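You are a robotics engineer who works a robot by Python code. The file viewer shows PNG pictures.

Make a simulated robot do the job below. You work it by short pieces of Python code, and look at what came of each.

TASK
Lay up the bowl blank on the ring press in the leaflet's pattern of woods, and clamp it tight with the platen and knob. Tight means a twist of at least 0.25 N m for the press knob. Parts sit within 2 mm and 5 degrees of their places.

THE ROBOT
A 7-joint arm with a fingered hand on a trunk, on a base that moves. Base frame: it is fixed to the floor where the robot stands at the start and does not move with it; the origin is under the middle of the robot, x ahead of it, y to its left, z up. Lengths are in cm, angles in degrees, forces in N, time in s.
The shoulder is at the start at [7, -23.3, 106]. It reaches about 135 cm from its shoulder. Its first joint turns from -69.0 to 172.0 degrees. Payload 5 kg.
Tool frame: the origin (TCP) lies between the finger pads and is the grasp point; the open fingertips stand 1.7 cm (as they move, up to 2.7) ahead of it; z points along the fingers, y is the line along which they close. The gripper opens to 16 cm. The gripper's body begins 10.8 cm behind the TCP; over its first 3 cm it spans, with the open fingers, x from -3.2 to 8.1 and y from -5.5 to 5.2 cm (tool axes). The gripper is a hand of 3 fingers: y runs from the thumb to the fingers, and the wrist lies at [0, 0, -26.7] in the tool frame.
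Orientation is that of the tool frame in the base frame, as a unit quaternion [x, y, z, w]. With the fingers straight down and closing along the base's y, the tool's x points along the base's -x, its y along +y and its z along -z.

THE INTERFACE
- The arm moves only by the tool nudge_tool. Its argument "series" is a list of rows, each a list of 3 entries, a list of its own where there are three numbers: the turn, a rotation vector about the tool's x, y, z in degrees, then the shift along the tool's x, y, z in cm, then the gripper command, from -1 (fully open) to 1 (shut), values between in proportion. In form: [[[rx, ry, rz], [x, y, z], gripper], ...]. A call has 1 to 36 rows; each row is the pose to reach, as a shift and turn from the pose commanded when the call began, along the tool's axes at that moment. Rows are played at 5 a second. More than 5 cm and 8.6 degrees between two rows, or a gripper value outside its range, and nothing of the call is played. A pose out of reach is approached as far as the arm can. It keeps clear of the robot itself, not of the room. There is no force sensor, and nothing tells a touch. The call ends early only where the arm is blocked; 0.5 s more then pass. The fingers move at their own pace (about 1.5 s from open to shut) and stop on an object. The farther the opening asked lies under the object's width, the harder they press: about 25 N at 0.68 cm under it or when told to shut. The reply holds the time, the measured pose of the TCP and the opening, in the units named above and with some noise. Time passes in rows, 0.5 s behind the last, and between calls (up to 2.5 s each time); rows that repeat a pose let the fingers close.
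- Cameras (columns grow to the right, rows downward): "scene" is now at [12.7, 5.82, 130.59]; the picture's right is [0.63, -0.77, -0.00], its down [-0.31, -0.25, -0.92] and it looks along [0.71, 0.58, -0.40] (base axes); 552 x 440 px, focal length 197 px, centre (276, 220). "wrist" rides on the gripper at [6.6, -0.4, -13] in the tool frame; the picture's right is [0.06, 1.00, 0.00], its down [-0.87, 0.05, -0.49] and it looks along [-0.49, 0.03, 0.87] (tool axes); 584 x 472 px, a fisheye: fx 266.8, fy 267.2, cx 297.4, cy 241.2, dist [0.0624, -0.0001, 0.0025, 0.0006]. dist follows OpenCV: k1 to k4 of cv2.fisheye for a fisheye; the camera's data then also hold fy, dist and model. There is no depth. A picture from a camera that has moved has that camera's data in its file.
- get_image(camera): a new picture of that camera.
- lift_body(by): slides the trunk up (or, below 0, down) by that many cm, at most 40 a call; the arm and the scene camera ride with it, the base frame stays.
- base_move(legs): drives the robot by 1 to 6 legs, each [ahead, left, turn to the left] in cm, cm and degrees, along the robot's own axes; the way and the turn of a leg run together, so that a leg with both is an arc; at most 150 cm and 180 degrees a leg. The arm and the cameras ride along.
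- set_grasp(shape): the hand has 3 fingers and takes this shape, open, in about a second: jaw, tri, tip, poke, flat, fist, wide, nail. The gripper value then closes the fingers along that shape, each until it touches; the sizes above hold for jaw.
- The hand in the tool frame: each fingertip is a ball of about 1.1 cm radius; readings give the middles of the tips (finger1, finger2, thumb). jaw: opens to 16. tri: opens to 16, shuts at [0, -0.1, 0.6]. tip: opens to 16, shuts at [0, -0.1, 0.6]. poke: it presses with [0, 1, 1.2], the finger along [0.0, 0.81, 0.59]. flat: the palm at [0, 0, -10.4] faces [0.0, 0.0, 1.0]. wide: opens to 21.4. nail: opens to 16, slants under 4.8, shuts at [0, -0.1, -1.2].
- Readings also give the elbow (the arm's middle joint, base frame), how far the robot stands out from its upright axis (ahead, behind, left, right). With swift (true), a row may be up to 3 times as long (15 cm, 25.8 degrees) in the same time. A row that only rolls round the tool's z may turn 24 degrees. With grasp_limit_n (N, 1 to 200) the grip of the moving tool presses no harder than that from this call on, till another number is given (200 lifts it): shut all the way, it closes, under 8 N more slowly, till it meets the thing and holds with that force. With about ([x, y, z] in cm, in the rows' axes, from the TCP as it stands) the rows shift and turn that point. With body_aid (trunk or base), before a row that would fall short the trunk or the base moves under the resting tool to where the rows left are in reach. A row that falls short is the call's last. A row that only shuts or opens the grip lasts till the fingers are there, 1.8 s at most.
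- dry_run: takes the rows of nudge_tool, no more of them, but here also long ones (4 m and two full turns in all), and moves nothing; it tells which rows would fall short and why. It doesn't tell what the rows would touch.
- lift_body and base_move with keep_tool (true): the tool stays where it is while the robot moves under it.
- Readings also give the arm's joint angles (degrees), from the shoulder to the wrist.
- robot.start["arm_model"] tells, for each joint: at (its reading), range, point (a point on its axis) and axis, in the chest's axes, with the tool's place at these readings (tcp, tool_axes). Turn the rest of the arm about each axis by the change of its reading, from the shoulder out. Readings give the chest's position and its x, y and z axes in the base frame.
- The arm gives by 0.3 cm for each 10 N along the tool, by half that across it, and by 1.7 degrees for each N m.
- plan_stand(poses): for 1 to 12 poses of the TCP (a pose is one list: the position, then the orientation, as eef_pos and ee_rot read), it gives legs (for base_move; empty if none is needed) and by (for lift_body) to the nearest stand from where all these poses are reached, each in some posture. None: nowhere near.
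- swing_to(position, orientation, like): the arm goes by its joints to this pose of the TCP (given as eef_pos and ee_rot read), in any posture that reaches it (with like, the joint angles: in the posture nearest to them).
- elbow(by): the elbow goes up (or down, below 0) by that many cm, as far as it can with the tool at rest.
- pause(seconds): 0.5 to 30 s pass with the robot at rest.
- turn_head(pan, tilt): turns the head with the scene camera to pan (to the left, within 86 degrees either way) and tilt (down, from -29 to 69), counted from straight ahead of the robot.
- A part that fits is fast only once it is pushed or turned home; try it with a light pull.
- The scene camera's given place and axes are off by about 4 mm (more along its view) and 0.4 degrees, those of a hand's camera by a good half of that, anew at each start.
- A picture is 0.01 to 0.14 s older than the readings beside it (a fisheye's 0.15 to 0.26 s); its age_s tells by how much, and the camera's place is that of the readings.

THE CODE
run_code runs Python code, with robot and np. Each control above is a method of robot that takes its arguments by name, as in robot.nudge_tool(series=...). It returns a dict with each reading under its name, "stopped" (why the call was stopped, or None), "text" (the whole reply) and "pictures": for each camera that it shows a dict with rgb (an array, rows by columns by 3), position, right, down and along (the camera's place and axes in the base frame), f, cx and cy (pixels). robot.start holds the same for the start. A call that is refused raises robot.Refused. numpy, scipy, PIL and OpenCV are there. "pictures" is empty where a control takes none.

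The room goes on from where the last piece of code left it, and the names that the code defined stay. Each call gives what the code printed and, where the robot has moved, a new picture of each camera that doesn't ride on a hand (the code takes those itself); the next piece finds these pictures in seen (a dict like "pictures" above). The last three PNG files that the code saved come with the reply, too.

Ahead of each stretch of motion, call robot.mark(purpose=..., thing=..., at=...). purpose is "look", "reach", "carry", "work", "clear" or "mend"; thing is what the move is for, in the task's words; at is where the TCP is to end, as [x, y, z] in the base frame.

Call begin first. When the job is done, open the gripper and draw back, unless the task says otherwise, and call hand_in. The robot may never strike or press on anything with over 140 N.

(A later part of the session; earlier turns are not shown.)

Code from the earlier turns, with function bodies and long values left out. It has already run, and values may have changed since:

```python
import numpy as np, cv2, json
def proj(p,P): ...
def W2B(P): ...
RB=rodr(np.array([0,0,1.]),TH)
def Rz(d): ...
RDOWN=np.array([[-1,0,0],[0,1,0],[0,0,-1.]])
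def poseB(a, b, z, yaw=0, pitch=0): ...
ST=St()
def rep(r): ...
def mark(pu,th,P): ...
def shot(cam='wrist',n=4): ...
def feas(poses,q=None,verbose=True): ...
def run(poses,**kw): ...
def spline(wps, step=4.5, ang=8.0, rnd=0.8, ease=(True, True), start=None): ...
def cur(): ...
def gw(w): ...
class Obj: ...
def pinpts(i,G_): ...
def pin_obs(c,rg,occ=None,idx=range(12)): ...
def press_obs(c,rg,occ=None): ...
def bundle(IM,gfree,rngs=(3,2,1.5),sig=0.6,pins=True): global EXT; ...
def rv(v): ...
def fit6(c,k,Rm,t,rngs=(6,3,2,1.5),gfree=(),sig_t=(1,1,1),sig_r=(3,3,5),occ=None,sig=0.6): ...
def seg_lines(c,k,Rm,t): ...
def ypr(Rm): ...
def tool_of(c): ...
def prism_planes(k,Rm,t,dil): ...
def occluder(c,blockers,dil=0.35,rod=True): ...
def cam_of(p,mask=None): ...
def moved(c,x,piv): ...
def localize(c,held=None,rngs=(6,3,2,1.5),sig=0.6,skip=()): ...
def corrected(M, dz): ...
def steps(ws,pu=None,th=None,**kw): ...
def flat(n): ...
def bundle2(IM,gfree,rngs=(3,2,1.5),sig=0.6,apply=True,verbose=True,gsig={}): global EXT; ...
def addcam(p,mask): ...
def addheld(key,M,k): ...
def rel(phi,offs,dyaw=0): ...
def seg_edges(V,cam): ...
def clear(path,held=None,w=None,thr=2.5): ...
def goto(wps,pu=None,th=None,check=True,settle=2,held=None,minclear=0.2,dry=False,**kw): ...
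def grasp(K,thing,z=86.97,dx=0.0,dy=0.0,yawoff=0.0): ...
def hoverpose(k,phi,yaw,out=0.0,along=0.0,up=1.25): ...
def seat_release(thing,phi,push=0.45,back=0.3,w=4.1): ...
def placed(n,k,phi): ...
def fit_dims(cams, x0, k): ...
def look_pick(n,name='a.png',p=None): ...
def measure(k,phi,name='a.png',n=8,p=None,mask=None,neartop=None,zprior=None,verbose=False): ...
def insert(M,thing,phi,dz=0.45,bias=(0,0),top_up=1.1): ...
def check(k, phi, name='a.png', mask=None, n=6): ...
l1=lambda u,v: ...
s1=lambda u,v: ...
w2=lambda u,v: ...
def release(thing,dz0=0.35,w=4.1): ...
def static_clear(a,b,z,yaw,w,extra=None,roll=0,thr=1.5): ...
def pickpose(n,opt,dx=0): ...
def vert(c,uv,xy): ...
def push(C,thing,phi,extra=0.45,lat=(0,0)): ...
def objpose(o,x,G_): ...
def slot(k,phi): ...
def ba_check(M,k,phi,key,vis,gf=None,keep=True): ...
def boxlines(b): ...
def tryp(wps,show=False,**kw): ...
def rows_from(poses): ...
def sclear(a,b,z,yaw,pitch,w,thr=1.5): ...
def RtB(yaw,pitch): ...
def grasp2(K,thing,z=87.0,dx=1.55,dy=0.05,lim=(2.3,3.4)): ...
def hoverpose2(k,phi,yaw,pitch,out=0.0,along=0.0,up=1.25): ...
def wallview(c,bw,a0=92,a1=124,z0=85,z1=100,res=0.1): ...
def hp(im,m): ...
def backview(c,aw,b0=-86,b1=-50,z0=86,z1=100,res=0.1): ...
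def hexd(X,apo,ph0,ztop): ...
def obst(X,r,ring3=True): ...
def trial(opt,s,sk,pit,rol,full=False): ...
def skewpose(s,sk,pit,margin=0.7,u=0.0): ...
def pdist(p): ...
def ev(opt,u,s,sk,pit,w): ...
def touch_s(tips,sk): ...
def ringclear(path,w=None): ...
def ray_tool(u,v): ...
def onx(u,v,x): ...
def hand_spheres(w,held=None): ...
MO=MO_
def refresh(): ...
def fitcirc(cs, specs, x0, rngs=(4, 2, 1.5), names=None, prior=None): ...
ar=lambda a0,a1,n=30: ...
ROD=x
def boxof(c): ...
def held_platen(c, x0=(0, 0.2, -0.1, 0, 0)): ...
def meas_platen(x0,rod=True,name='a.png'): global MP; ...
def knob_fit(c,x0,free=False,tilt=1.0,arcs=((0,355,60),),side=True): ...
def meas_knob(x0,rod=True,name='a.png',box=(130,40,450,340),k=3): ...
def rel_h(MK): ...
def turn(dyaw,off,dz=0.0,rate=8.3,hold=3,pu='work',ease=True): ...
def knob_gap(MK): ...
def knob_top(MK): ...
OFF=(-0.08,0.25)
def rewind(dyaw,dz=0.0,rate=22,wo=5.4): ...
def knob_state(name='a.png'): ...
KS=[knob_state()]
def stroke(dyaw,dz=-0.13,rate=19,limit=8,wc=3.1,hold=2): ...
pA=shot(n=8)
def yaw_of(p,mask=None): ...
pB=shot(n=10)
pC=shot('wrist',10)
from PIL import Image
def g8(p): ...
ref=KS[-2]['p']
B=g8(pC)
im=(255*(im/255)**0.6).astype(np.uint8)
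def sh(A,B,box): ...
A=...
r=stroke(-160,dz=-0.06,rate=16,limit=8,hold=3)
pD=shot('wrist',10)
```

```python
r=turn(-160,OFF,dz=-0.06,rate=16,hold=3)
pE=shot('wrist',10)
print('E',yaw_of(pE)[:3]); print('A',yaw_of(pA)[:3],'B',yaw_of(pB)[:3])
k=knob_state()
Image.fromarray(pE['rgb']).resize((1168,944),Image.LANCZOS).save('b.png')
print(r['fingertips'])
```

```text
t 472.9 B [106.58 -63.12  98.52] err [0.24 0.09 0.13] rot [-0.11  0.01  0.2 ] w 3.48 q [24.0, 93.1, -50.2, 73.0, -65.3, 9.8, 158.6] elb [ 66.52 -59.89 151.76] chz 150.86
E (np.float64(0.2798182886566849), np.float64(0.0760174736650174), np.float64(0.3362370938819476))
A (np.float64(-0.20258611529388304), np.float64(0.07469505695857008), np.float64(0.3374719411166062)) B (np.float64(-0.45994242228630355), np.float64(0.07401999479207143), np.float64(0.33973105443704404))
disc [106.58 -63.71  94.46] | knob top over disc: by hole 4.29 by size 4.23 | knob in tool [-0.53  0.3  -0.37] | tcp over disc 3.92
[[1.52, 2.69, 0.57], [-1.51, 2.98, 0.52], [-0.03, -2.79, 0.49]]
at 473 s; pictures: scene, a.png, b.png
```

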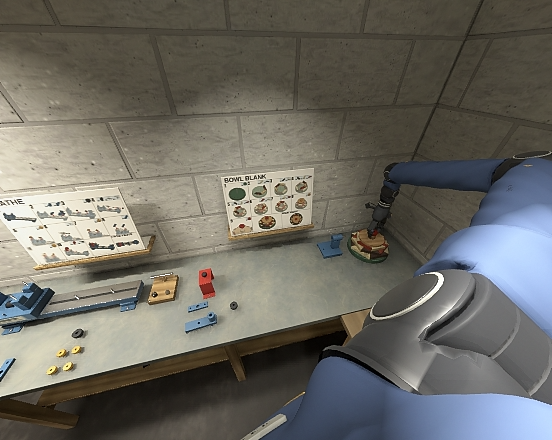

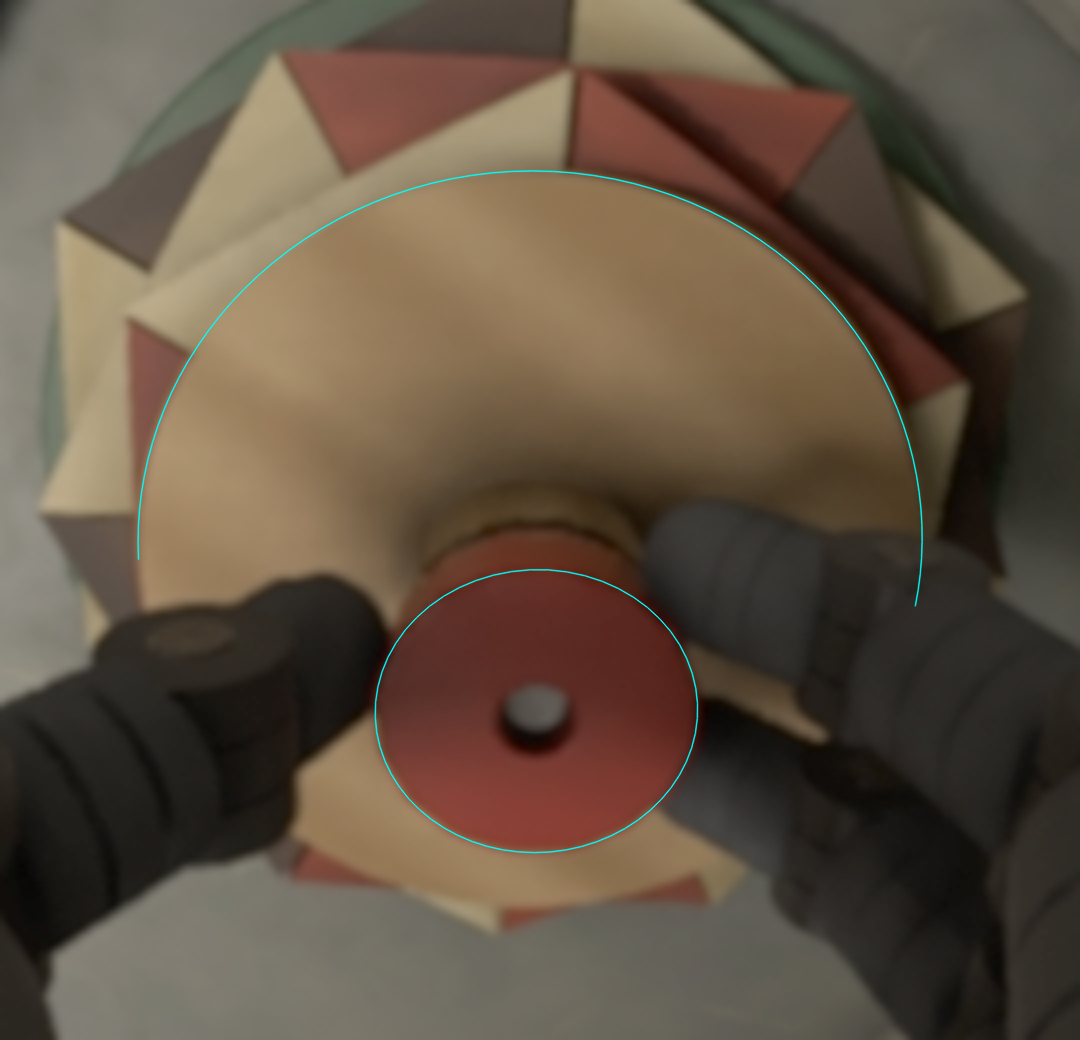

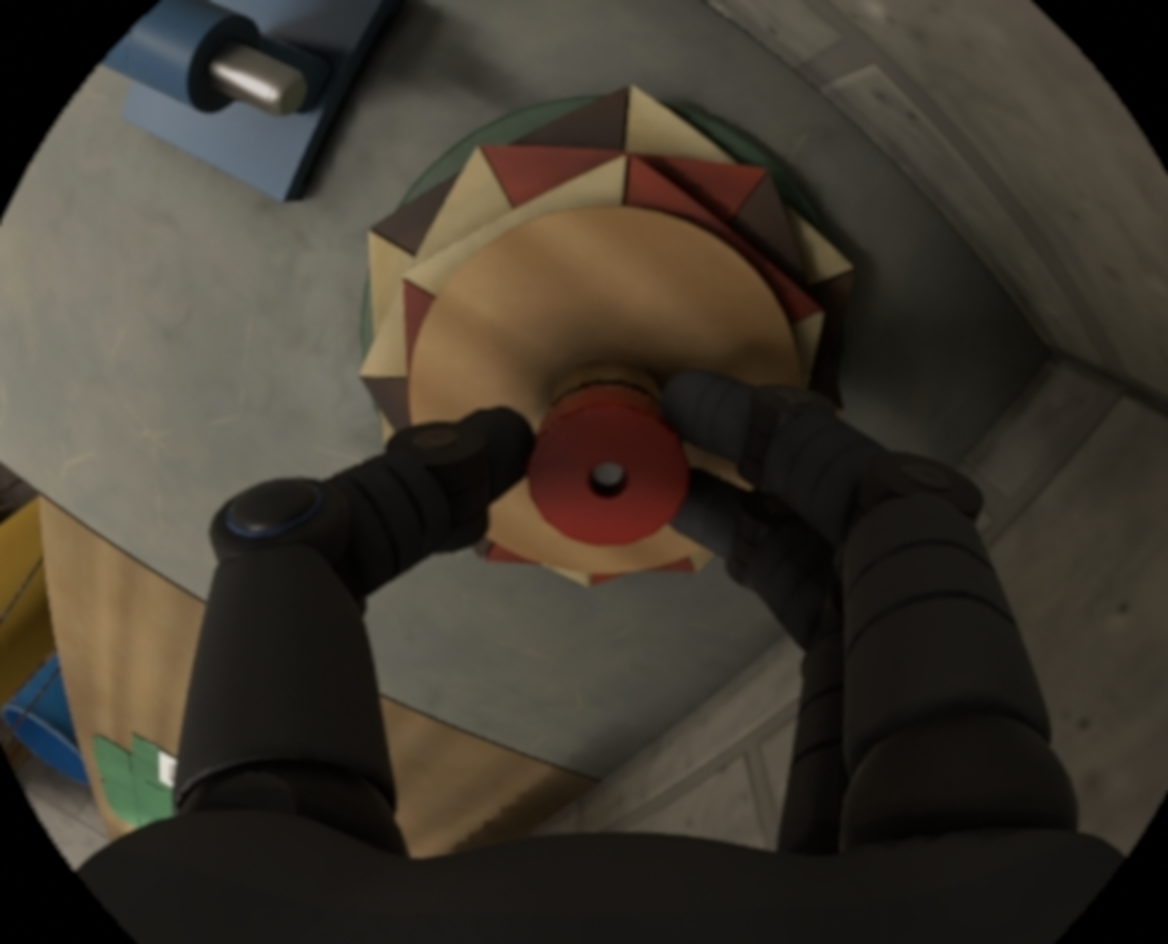

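```python
from scipy.ndimage import map_coordinates
def facets(p,name=None,ns=(10,12,14,16,18,20,24)):
    yw,_,_,c2=yaw_of(p)
    Pt,Rt=tool_of(c2)
    xk,r3,o3=fitcirc([c2],[(0,lambda y:(y[0],y[1],2.18,y[2]),ar(0,355,60))],[ROD[0],ROD[1],98.7],rngs=(9,4,2,1.5))
    th=np.radians(np.arange(0,360,1.5)); rr=np.linspace(1.85,2.55,57)
    X=np.array([[xk[0]+r*np.cos(t),xk[1]+r*np.sin(t),xk[2]] for t in th for r in rr]); uv=proj(c2,X)
    I=np.stack([map_coordinates(p['rgb'][...,c].astype(float),[uv[:,1],uv[:,0]],order=3).reshape(len(th),len(rr)) for c in range(3)],-1)
    G=np.linalg.norm(np.gradient(I,axis=1),axis=2); G2=np.maximum(G-0.6*G.max(1,keepdims=True),0)**2
    re=(G2*rr).sum(1)/G2.sum(1); w=np.minimum(G.max(1),2.0); w[abs(re-np.median(re))>0.09]=0; w[G.max(1)<0.8]=0
    out={}
    for n in ns:
        A=np.c_[np.ones_like(th),*[f(k*th) for k in (1,2,3,4,5,n) for f in (np.cos,np.sin)]]
        s=np.linalg.lstsq(A*w[:,None],re*w,rcond=None)[0]; out[n]=(round(float(np.hypot(*s[-2:])),4),round(float(np.degrees(np.arctan2(s[-1],s[-2]))/n%(360/n)),1))
    if name: Image.fromarray(np.clip(255*(np.clip(I,0,255)/255)**0.6,0,255).astype(np.uint8).transpose(1,0,2)).resize((1440,342),Image.BICUBIC).save(name)
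    return xk,out
for nm,p in [('K%d'%i,k_['p']) for i,k_ in enumerate(KS)]+[('A',pA),('B',pB),('C',pC),('D',pD),('E',pE)]:
    print(nm,*facets(p,'a.png' if nm=='E' else ('b.png' if nm=='C' else None)))
```

```text
numpy/_core/fromnumeric.py:3860: RuntimeWarning: Mean of empty slice.
  return _methods._mean(a, axis=axis, dtype=dtype,
numpy/_core/_methods.py:144: RuntimeWarning: invalid value encountered in scalar divide
  ret = ret.dtype.type(ret / rcount)
K0 [106.59 -63.52  98.7 ] {10: (0.6117, 33.3), 12: (0.2124, 15.3), 14: (0.0916, 2.4), 16: (0.0462, 15.3), 18: (0.0263, 5.2), 20: (0.0164, 15.2), 24: (0.0081, 0.1)}
K1 [106.59 -63.52  98.7 ] {10: (3.9861, 15.4), 12: (1.3122, 0.4), 14: (0.5317, 15.4), 16: (0.2499, 4.1), 18: (0.1314, 15.4), 20: (0.0756, 6.4), 24: (0.0309, 7.9)}
K2 [106.59 -63.52  98.7 ] {10: (0.5112, 7.0), 12: (0.2292, 23.4), 14: (0.1242, 9.5), 16: (0.0764, 21.6), 18: (0.0511, 11.1), 20: (0.0362, 2.8), 24: (0.0208, 5.5)}
K3 [106.59 -63.52  98.7 ] {10: (0.0282, 28.6), 12: (0.0097, 10.8), 14: (0.004, 23.8), 16: (0.0024, 6.5), 18: (0.002, 17.7), 20: (0.0023, 12.0), 24: (0.0067, 14.6)}
A [106.59 -63.52  98.7 ] {10: (0.0083, 21.8), 12: (0.01, 15.9), 14: (0.0044, 24.4), 16: (0.0098, 11.5), 18: (0.0036, 1.5), 20: (0.0027, 2.9), 24: (0.0075, 8.5)}
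B [106.59 -63.52  98.7 ] {10: (0.0054, 24.4), 12: (0.0055, 9.4), 14: (0.0047, 8.8), 16: (0.0033, 4.8), 18: (0.0101, 9.8), 20: (0.007, 4.2), 24: (0.0023, 9.3)}
C [106.59 -63.52  98.7 ] {10: (0.0361, 17.1), 12: (0.0114, 29.8), 14: (0.0071, 13.6), 16: (0.0047, 1.3), 18: (0.0028, 9.7), 20: (0.0038, 17.1), 24: (0.0074, 0.1)}
D [106.59 -63.52  98.7 ] {10: (0.0021, 26.6), 12: (0.0062, 8.0), 14: (0.0029, 13.7), 16: (0.0027, 8.5), 18: (0.0062, 18.9), 20: (0.007, 8.8), 24: (0.0047, 10.0)}
E [106.59 -63.52  98.7 ] {10: (0.0071, 13.3), 12: (0.0006, 6.1), 14: (0.0036, 25.7), 16: (0.0007, 2.2), 18: (0.0103, 6.0), 20: (0.005, 1.3), 24: (0.0038, 5.3)}
at 473 s; pictures: b.png, a.png
```

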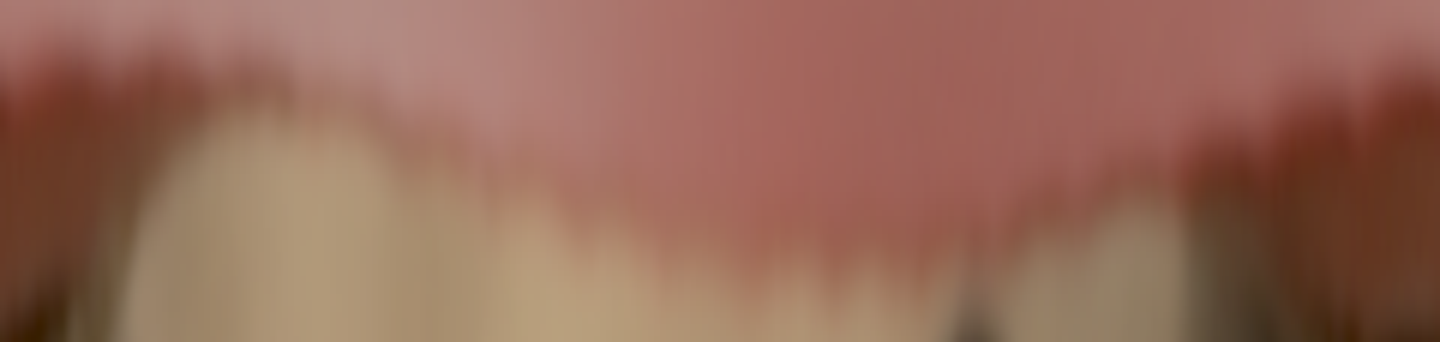

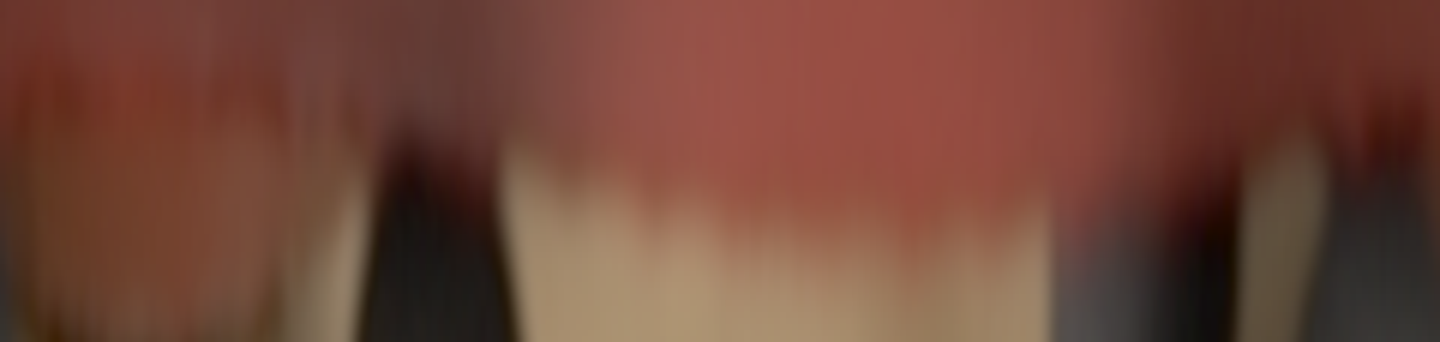

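```python
def facets(p,name=None,ns=(12,14,15,16,17,18,20)):
    yw,_,_,c2=yaw_of(p)
    c0=cam_of(p,np.zeros_like(MO)); c3=dict(c0)
    for k_ in ('position','right','down','along'): c3[k_]=c2[k_]
    xk,r3,o3=fitcirc([c3],[(0,lambda y:(y[0],y[1],2.18,y[2]),ar(0,355,60))],[ROD[0],ROD[1],98.7],rngs=(9,4,2,1.5))
    th=np.radians(np.arange(0,360,1.5)); rr=np.linspace(1.9,2.45,56)
    X=np.array([[xk[0]+r*np.cos(t),xk[1]+r*np.sin(t),xk[2]] for t in th for r in rr]); uv=proj(c3,X)
    I=np.stack([map_coordinates(p['rgb'][...,c].astype(float),[uv[:,1],uv[:,0]],order=3).reshape(len(th),len(rr)) for c in range(3)],-1)
    a0=I[:,:8].mean(1); a1=I[:,-8:].mean(1); d=a1-a0; con=np.linalg.norm(d,axis=1)
    f=((I-a0[:,None])*d[:,None]).sum(2)/(con**2)[:,None]; re=rr[-1]-f.sum(1)*(rr[1]-rr[0])
    from scipy.ndimage import gaussian_filter1d as gf
    w=np.clip((con-15)/30,0,1); w[abs(re-np.median(re))>0.1]=0
    hp=re-gf(re*w,5,mode='wrap')/np.maximum(gf(w,5,mode='wrap'),1e-6); w=w*(abs(hp)<0.035)
    out={}
    for n in ns:
        z=(w*hp*np.exp(1j*n*th)).sum()/w.sum()*2; out[n]=(round(float(abs(z)),4),round(float(np.degrees(np.angle(z))/n%(360/n)),1))
    if name: Image.fromarray(np.clip(255*(np.clip(I,0,255)/255)**0.6,0,255).astype(np.uint8).transpose(1,0,2)).resize((1440,342),Image.BICUBIC).save(name)
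    return xk,out
for nm,p in [('K%d'%i,k_['p']) for i,k_ in enumerate(KS)]+[('A',pA),('B',pB),('C',pC),('D',pD),('E',pE)]:
    print(nm,*facets(p,'a.png' if nm=='E' else ('b.png' if nm=='C' else None)))
```

```text
K0 [106.42 -63.64  99.22] {12: (0.0016, 27.0), 14: (0.0059, 6.5), 15: (0.0056, 12.2), 16: (0.0153, 6.2), 17: (0.0027, 6.7), 18: (0.0069, 4.8), 20: (0.0011, 12.3)}
K1 [106.42 -63.62  99.09] {12: (0.0021, 27.5), 14: (0.0089, 24.6), 15: (0.0085, 6.8), 16: (0.0086, 21.2), 17: (0.0045, 1.3), 18: (0.0063, 15.4), 20: (0.0023, 3.1)}
K2 [106.42 -63.64  98.93] {12: (0.0035, 19.9), 14: (0.0035, 13.3), 15: (0.0038, 19.8), 16: (0.0116, 12.7), 17: (0.0034, 18.6), 18: (0.0109, 13.2), 20: (0.0025, 13.9)}
K3 [106.43 -63.66  98.82] {12: (0.0011, 21.9), 14: (0.0085, 7.4), 15: (0.0058, 11.4), 16: (0.0129, 5.3), 17: (0.0015, 14.0), 18: (0.0045, 6.3), 20: (0.0027, 8.3)}
A [107.22 -63.14 100.35] {12: (0.0014, 9.6), 14: (0.0032, 4.0), 15: (0.0071, 18.4), 16: (0.0038, 1.2), 17: (0.0056, 13.0), 18: (0.0062, 1.9), 20: (0.0057, 17.0)}
B [106.6  -63.57  99.04] {12: (0.0032, 14.8), 14: (0.0012, 7.0), 15: (0.0068, 13.0), 16: (0.0122, 5.2), 17: (0.0072, 17.7), 18: (0.0022, 4.8), 20: (0.0032, 1.9)}
C [106.44 -63.64  98.85] {12: (0.0017, 15.4), 14: (0.009, 7.1), 15: (0.0038, 12.6), 16: (0.0135, 5.0), 17: (0.0018, 12.2), 18: (0.0041, 5.5), 20: (0.004, 8.3)}
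D [106.64 -63.55  98.97] {12: (0.0056, 0.4), 14: (0.0034, 20.2), 15: (0.0046, 5.9), 16: (0.0098, 3.9), 17: (0.0041, 0.1), 18: (0.0033, 9.1), 20: (0.002, 11.4)}
E [106.53 -63.56  98.87] {12: (0.001, 24.3), 14: (0.0022, 3.3), 15: (0.0065, 12.8), 16: (0.011, 2.5), 17: (0.0032, 16.9), 18: (0.0018, 17.3), 20: (0.0048, 16.8)}
at 473 s; pictures: b.png, a.png
```

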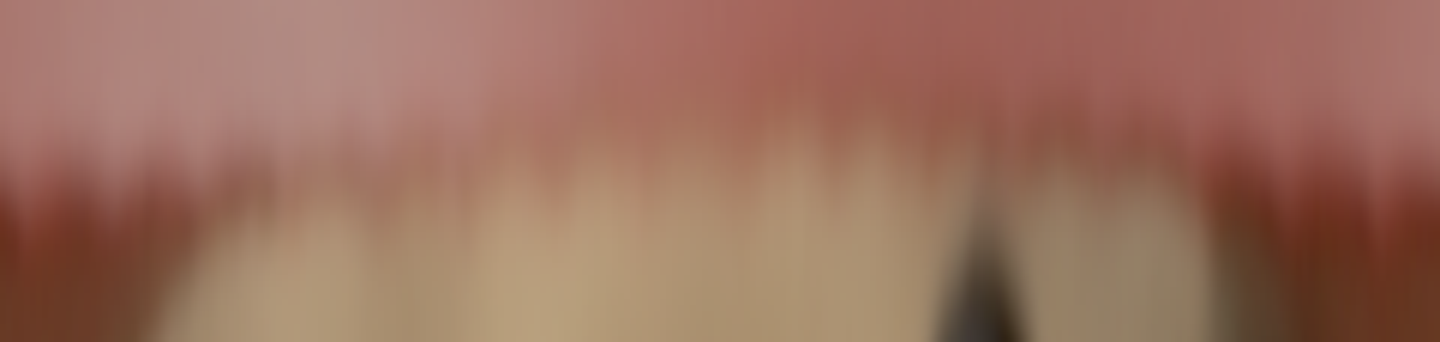

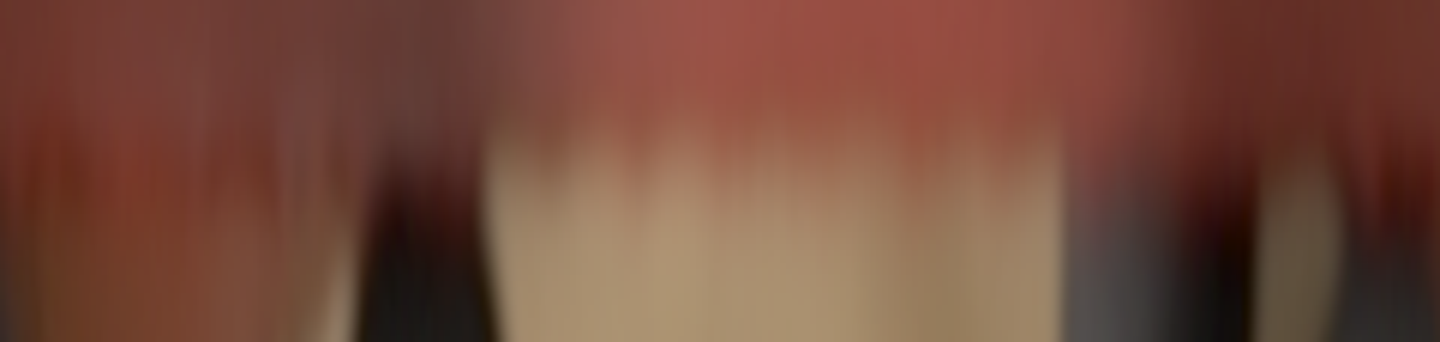

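```python
def firm_turn(dyaw,w=2.7,limit=25,n=3,hold=3,pre=2):
    c=np.array(cur()); ax=c[:3]+Rz(c[3])@RDOWN@np.r_[OFF,0]; ws=[]
    for i in range(pre): a_=c.copy(); a_[5]=gw(w); ws.append(a_)
    for f_ in list(np.arange(1,n+1)/n)+[1]*hold:
        y_=c[3]+dyaw*f_; P=ax-Rz(y_)@RDOWN@np.r_[OFF,0]; ws.append([P[0],P[1],c[2],y_,0,gw(w)])
    return steps(ws,'work','red press knob',grasp_limit_n=limit)
r=firm_turn(-9)
pF=shot('wrist',10)
print('F',yaw_of(pF)[:3],facets(pF)[1][16]); print(r['fingertips'])
k=knob_state()
```

```text
t 474.8 B [106.87 -63.03  98.39] err [ 0.48  0.16 -0.  ] rot [-0.06 -0.34  0.36] w 3.35 q [24.0, 93.2, -50.4, 73.3, -64.9, 9.6, 167.6] elb [ 66.42 -59.88 152.1 ] chz 150.89
F (np.float64(0.4512003051179647), np.float64(0.07088994653968546), np.float64(0.3207692125775443)) (0.0126, 2.1)
[[1.49, 2.49, 0.54], [-1.44, 2.93, 0.57], [0.02, -2.67, 0.39]]
disc [106.56 -63.56  94.55] | knob top over disc: by hole 4.33 by size 4.17 | knob in tool [-0.63  0.29 -0.45] | tcp over disc 3.88
at 475 s; pictures: scene, a.png
```

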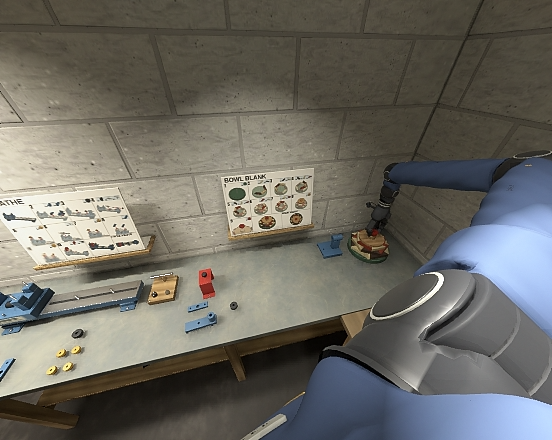

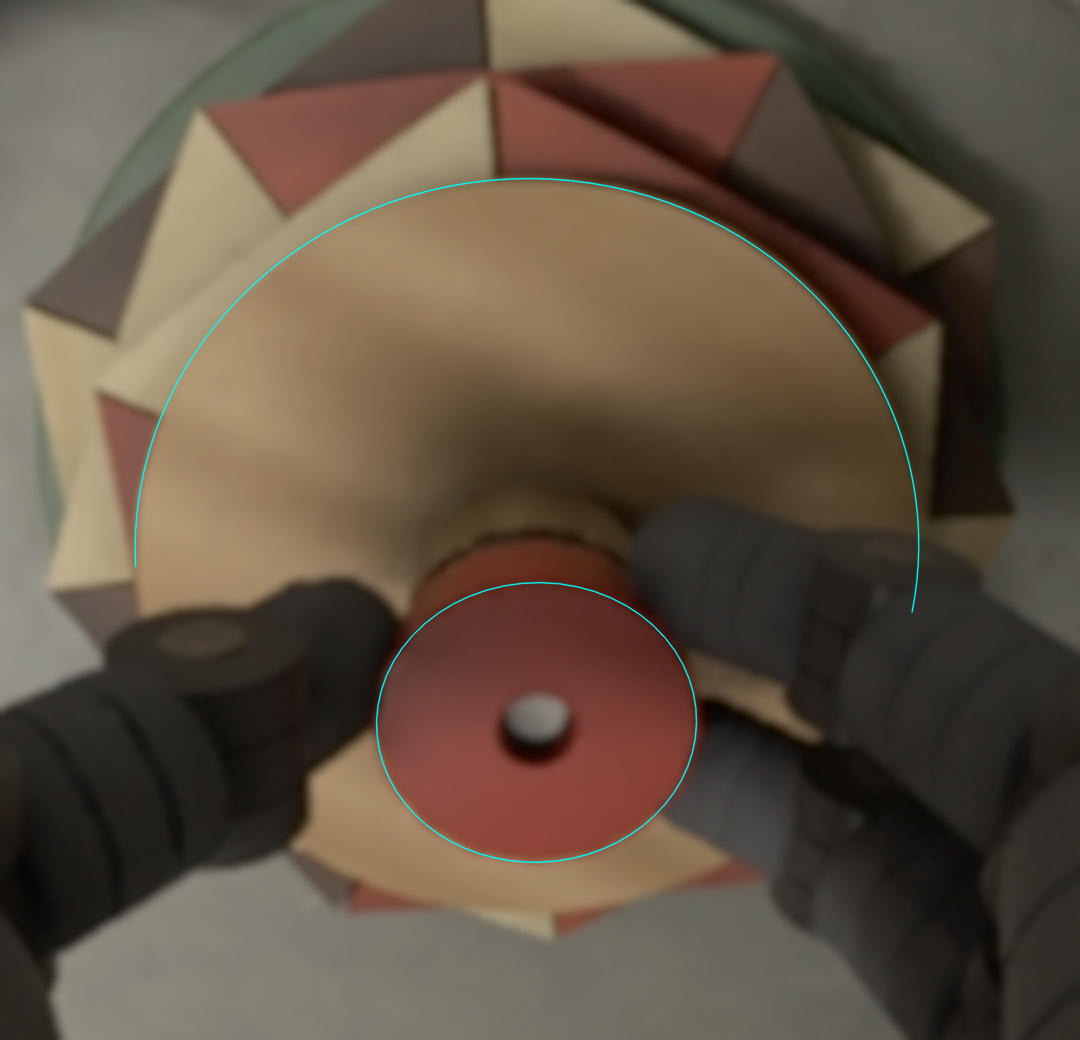

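```python
rF=r
c=np.array(cur()); a_=c.copy(); a_[5]=gw(5.4)
r=steps([a_]*3,'work','red press knob')
pG=shot('wrist',10)
print('G',yaw_of(pG)[:3],facets(pG)[1][16]); print(r['fingertips'])
k=knob_state()
A=g8(pF);B=g8(pG)
for nm,bx in dict(tail=(50,10,170,100),ringL=(175,100,215,200),ringR=(400,100,440,190),ringT=(230,40,370,95),wall=(450,20,540,150),floor=(10,300,85,400),edge=(200,330,380,400)).items(): print('  ',nm,sh(A,B,bx))
im=np.dstack([A,B,B]); im=(255*(im/255)**0.6).astype(np.uint8)
Image.fromarray(im).resize((1168,944),Image.LANCZOS).save('b.png')
```

```text
t 476.4 B [106.35 -63.15  98.46] err [-0.04  0.05  0.07] rot [-0.21  0.15 -0.15] w 5.41 q [24.0, 93.2, -50.5, 73.1, -65.2, 9.7, 167.9] elb [ 66.42 -59.88 152.1 ] chz 150.86
G (np.float64(-0.04495263136905692), np.float64(0.07149248749412128), np.float64(0.330857780879052)) (0.0098, 3.2)
[[1.49, 3.75, 0.6], [-1.51, 3.78, 0.67], [0.02, -3.87, 0.46]]
disc [106.59 -63.57  94.4 ] | knob top over disc: by hole 4.33 by size 4.39 | knob in tool [-0.2   0.3  -0.41] | tcp over disc 3.92
   tail (array([-0.06, -4.22], dtype=float32), 0.98)
   ringL (array([-0.25, -5.1 ], dtype=float32), 0.995)
   ringR (array([ 1.23, -6.6 ], dtype=float32), 0.986)
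   ringT (array([-0.42, -6.59], dtype=float32), 0.996)
   wall (array([ 1.97, -5.21], dtype=float32), 0.996)
   floor (array([ 1.89, -0.22], dtype=float32), 0.992)
   edge (array([ 2.06, -2.38], dtype=float32), 0.998)
at 476 s; pictures: scene, a.png, b.png
```

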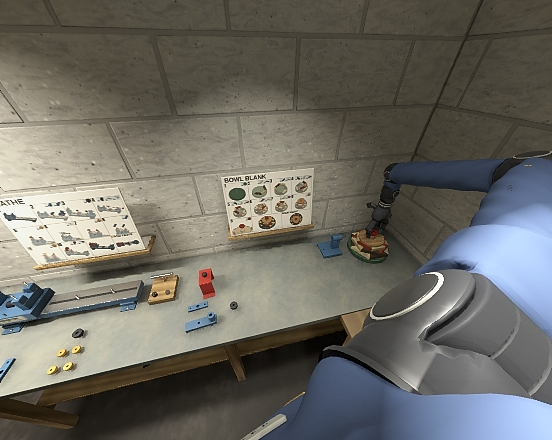

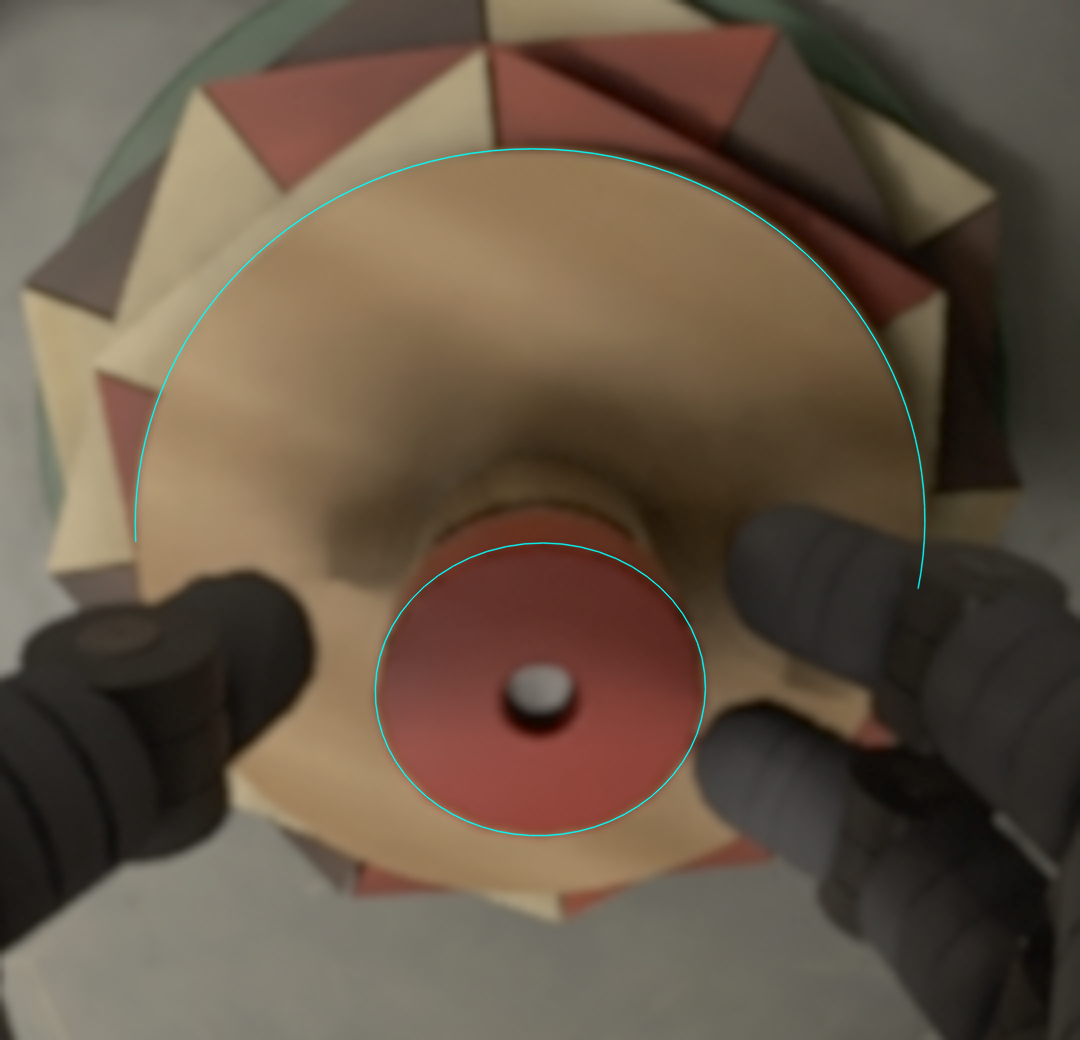

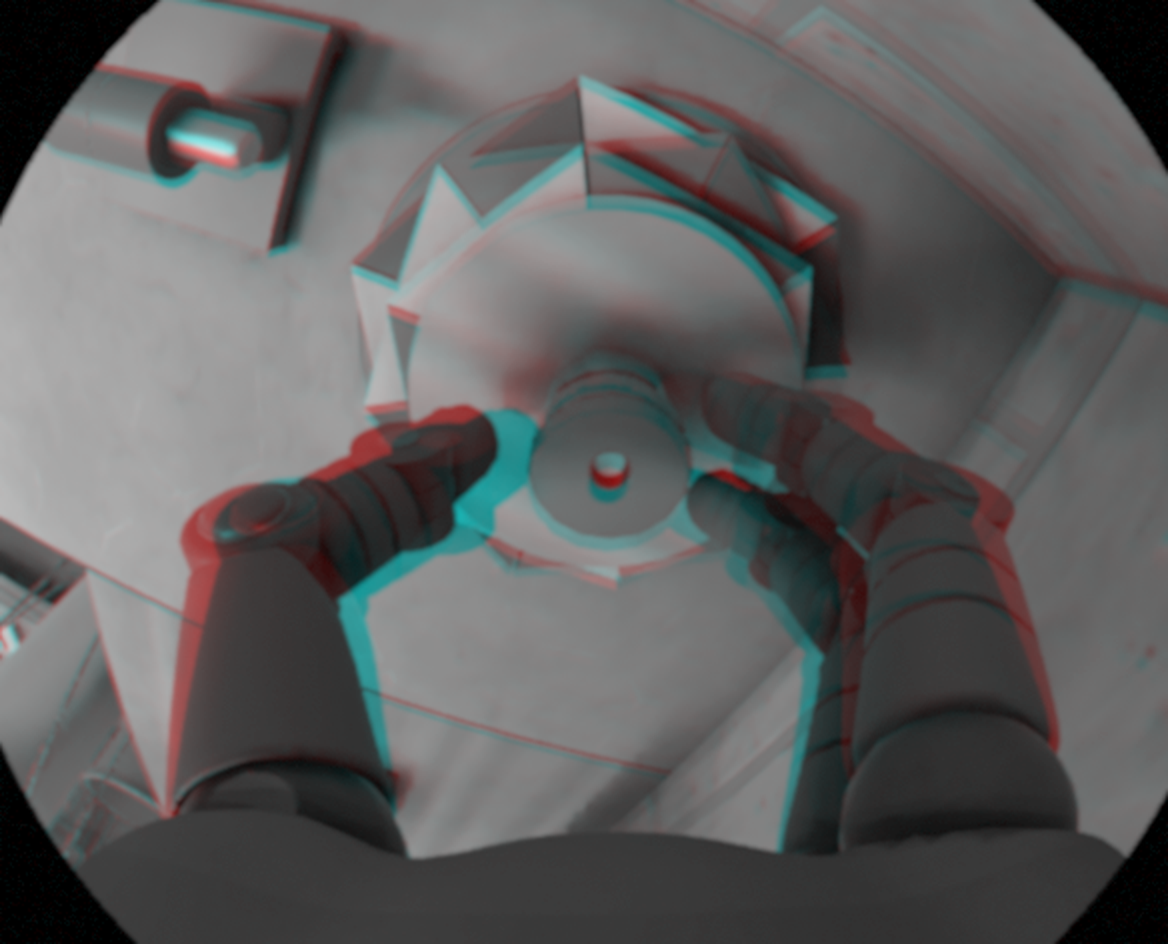

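```python
c=np.array(cur()); AX=c[:3]+Rz(c[3])@RDOWN@np.r_[OFF,0]+np.array([0.10,0,0]); OF2=np.array([0.08,0.27,0])
def around(y_,w,z=None):
    P=AX-Rz(y_)@RDOWN@OF2; return [P[0],P[1],AX[2] if z is None else z,y_,0,gw(w)]
y0=c[3]; ws=[around(y0+22,5.4),around(y0+44,5.4),around(y0+66,5.0),around(y0+66,4.2),around(y0+66,3.3),around(y0+66,2.6),around(y0+66,2.6)]
ws+=[around(y0+66-d,2.6) for d in (4,8,12,16,16,16,16)]
r=steps(ws,'work','red press knob',grasp_limit_n=200)
pH=shot('wrist',10)
print('H',yaw_of(pH)[:3],facets(pH)[1][16]); print(r['fingertips'])
k=knob_state()
```

```text
t 480.6 B [106.12 -63.36  98.51] err [-0.1   0.09  0.12] rot [0.   0.   0.75] w 3.45 q [21.6, 93.6, -48.9, 73.3, -64.5, 10.3, 117.3] elb [ 66.18 -59.92 152.55] chz 150.86
H (np.float64(0.5420774753493163), np.float64(0.07473922106455545), np.float64(0.3742126485313101)) (0.0127, 14.4)
[[1.53, 2.78, 0.67], [-1.45, 2.67, 0.67], [-0.04, -2.73, 0.41]]
disc [106.45 -63.55  94.51] | knob top over disc: by hole 4.38 by size 4.25 | knob in tool [-0.12  0.17 -0.49] | tcp over disc 3.89
at 481 s; pictures: scene, a.png
```

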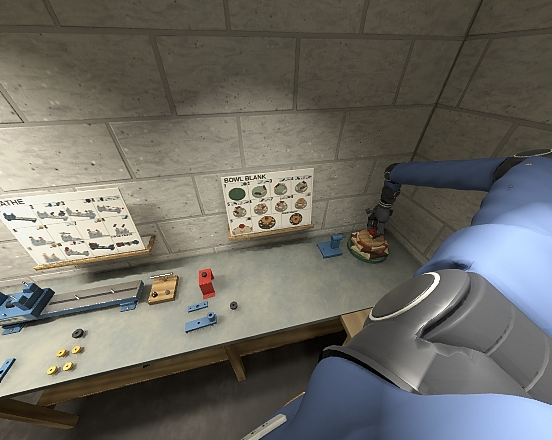

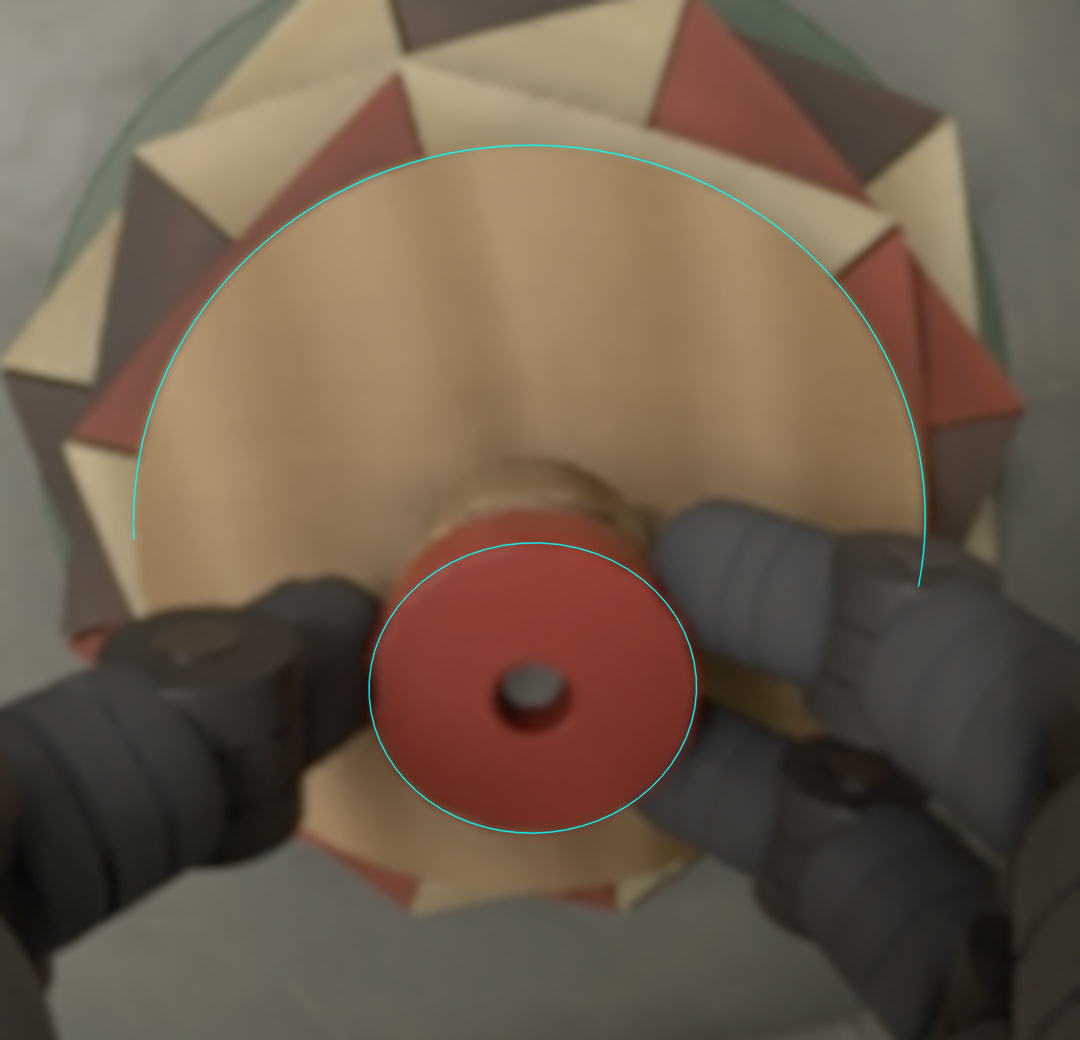

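```python
y1=cur()[3]
r=steps([around(y1-d,2.6) for d in (4,8,12,16,16,16,16)],'work','red press knob')
pI=shot('wrist',10)
print('I',yaw_of(pI)[:3],facets(pI)[1][16]); print(r['fingertips'])
k=knob_state()
```

```text
t 482.2 B [106.12 -63.31  98.51] err [-0.12  0.07  0.12] rot [-0.01  0.11  1.22] w 3.42 q [21.9, 93.5, -49.1, 73.3, -64.7, 10.2, 132.9] elb [ 66.43 -60.06 152.49] chz 150.9
I (np.float64(1.3374282229657979), np.float64(0.07130821164855335), np.float64(0.35082391107854366)) (0.0104, 1.7)
[[1.53, 2.78, 0.67], [-1.51, 2.65, 0.67], [-0.04, -2.73, 0.41]]
disc [106.61 -63.52  94.61] | knob top over disc: by hole 4.36 by size 4.17 | knob in tool [-0.11  0.21 -0.48] | tcp over disc 3.88
at 482 s; pictures: scene, a.png
```

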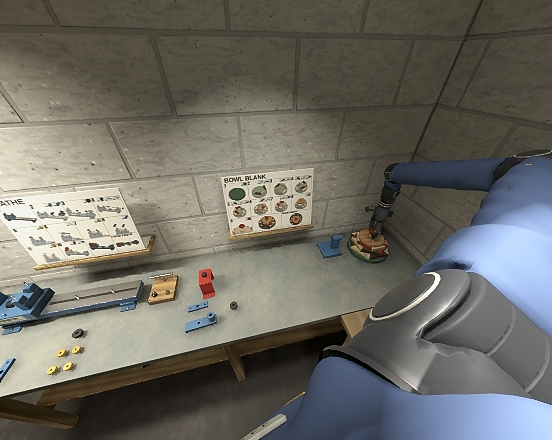

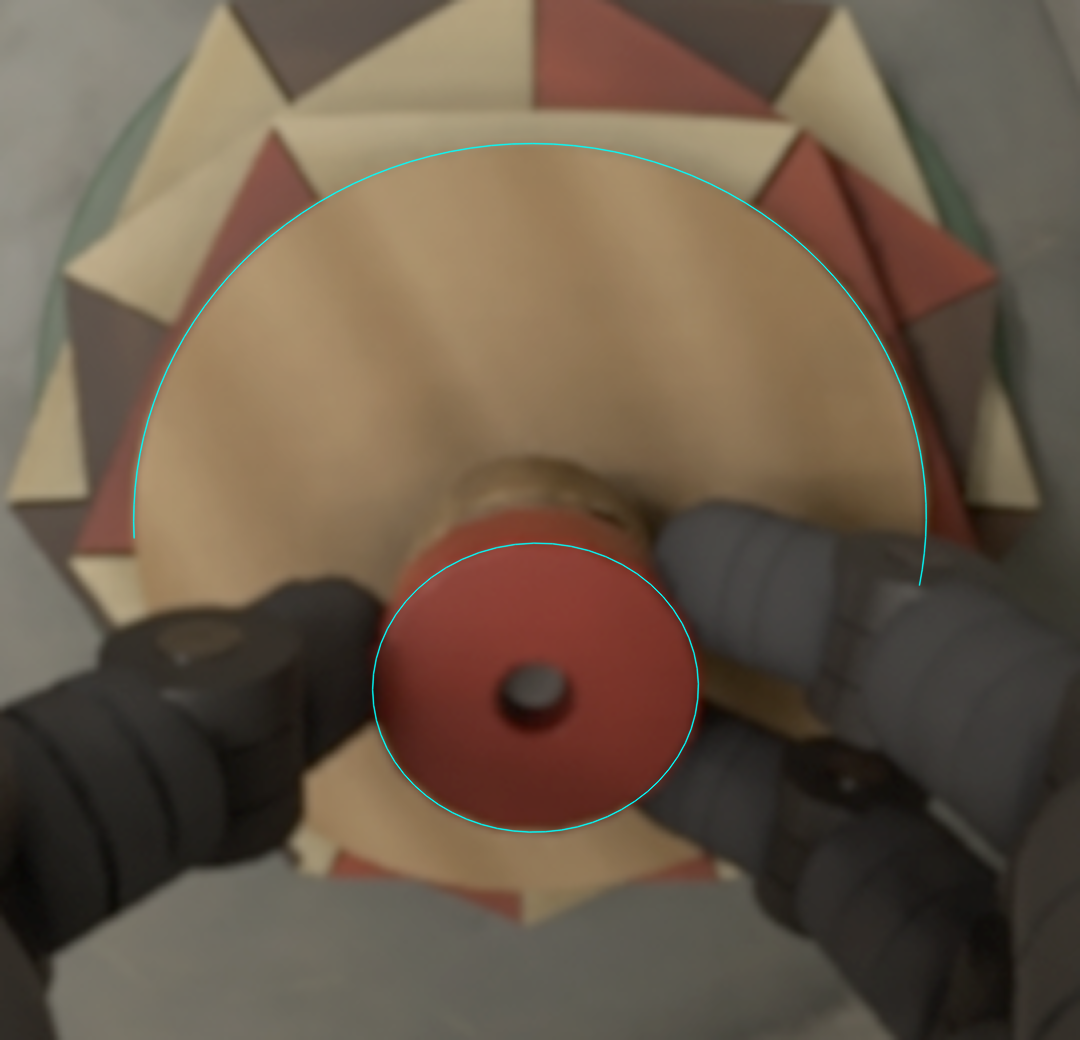

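```python
c=cur(); print(c)
```

```text
[np.float64(106.2339896677415), np.float64(-63.372113323305655), np.float64(98.39000000000001), np.float64(-125.00000000000001), np.float64(0.0), 0.675]
at 482 s; pictures: none, as the robot has not moved
```

```python
c=np.array(cur()); y=c[3]
pre=[[c[0],c[1],c[2],y,0,gw(4.6)],[c[0],c[1],c[2],y,0,gw(6.0)],[c[0],c[1],c[2]+0.6,y,0,gw(7.0)]]
wps=[pre[-1],[c[0],c[1],104.0,y,0,gw(8)],[100,-53,109,y+8,0,gw(8)],[92,-44,110,y+15,0,gw(8)]]
path=[poseB(*w[:5])+(float(w[5]),) for w in pre]+spline(wps); path+=[path[-1]]*3
print(len(path)); 
for P,R_,g in path: print(W2B(P),round(g,2))
try: print(clear(path[6:],None)); feas(path)
except Exception as e: print('err',e)
print(robot.dry_run(series=rows_from(path))['text'])
```

```text
15
[106.23 -63.37  98.39] 0.43
[106.23 -63.37  98.39] 0.25
[106.23 -63.37  98.99] 0.12
[106.17 -63.27 100.67] 0.08
[105.64 -62.38 103.19] 0.03
[104.27 -60.11 105.42] 0.0
[102.39 -57.   107.06] 0.0
[100.3  -53.81 108.37] 0.0
[ 97.9  -50.7  109.17] 0.0
[ 95.29 -47.7  109.59] 0.0
[ 93.17 -45.31 109.85] 0.0
[ 92. -44. 110.] 0.0
[ 92. -44. 110.] 0.0
[ 92. -44. 110.] 0.0
[ 92. -44. 110.] 0.0
clearance {'rod': (1.93, 0)} rows 9
1.93
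err matmul: Input operand 1 does not have enough dimensions (has 0, gufunc core with signature (n?,k),(k,m?)->(n?,m?) requires 1)
every row is in reach
fingertips at the last pose, as now bent (base frame): [[100.4, 29.6, 109.5], [101.4, 26.7, 109.5], [95.8, 26.2, 109.7]]
at 482 s; pictures: scene
```

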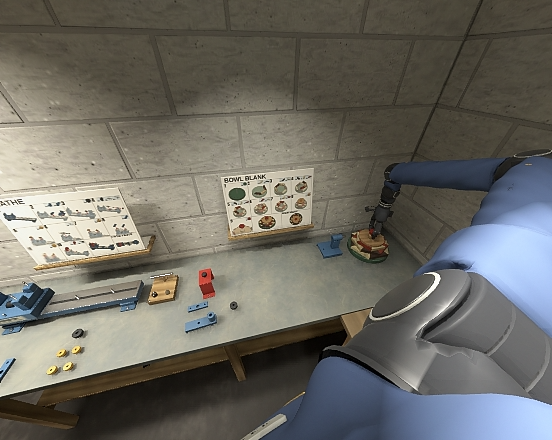

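```python
mark('clear','red press knob',path[-1][0])
r=run(path); ST.yaw=wps[-1][3]; rep(r)
pJ=shot('wrist',10); pS=shot('scene',10)
Image.fromarray((255*(pJ['rgb']/255.)**0.75).astype(np.uint8)).resize((1168,944),Image.LANCZOS).save('a.png')
Image.fromarray(pS['rgb'][160:300,290:430]).resize((980,980),Image.LANCZOS).save('b.png')
```

```text
t 486.4 B [ 92.12 -44.05 110.14] err [ 0.12 -0.05  0.14] rot [ 0.19  0.17 -0.22] w 7.85 q [31.8, 109.4, -55.5, 115.1, -63.3, 5.6, 148.4] elb [ 57.45 -61.28 165.36] chz 150.89
at 486 s; pictures: scene, a.png, b.png
```

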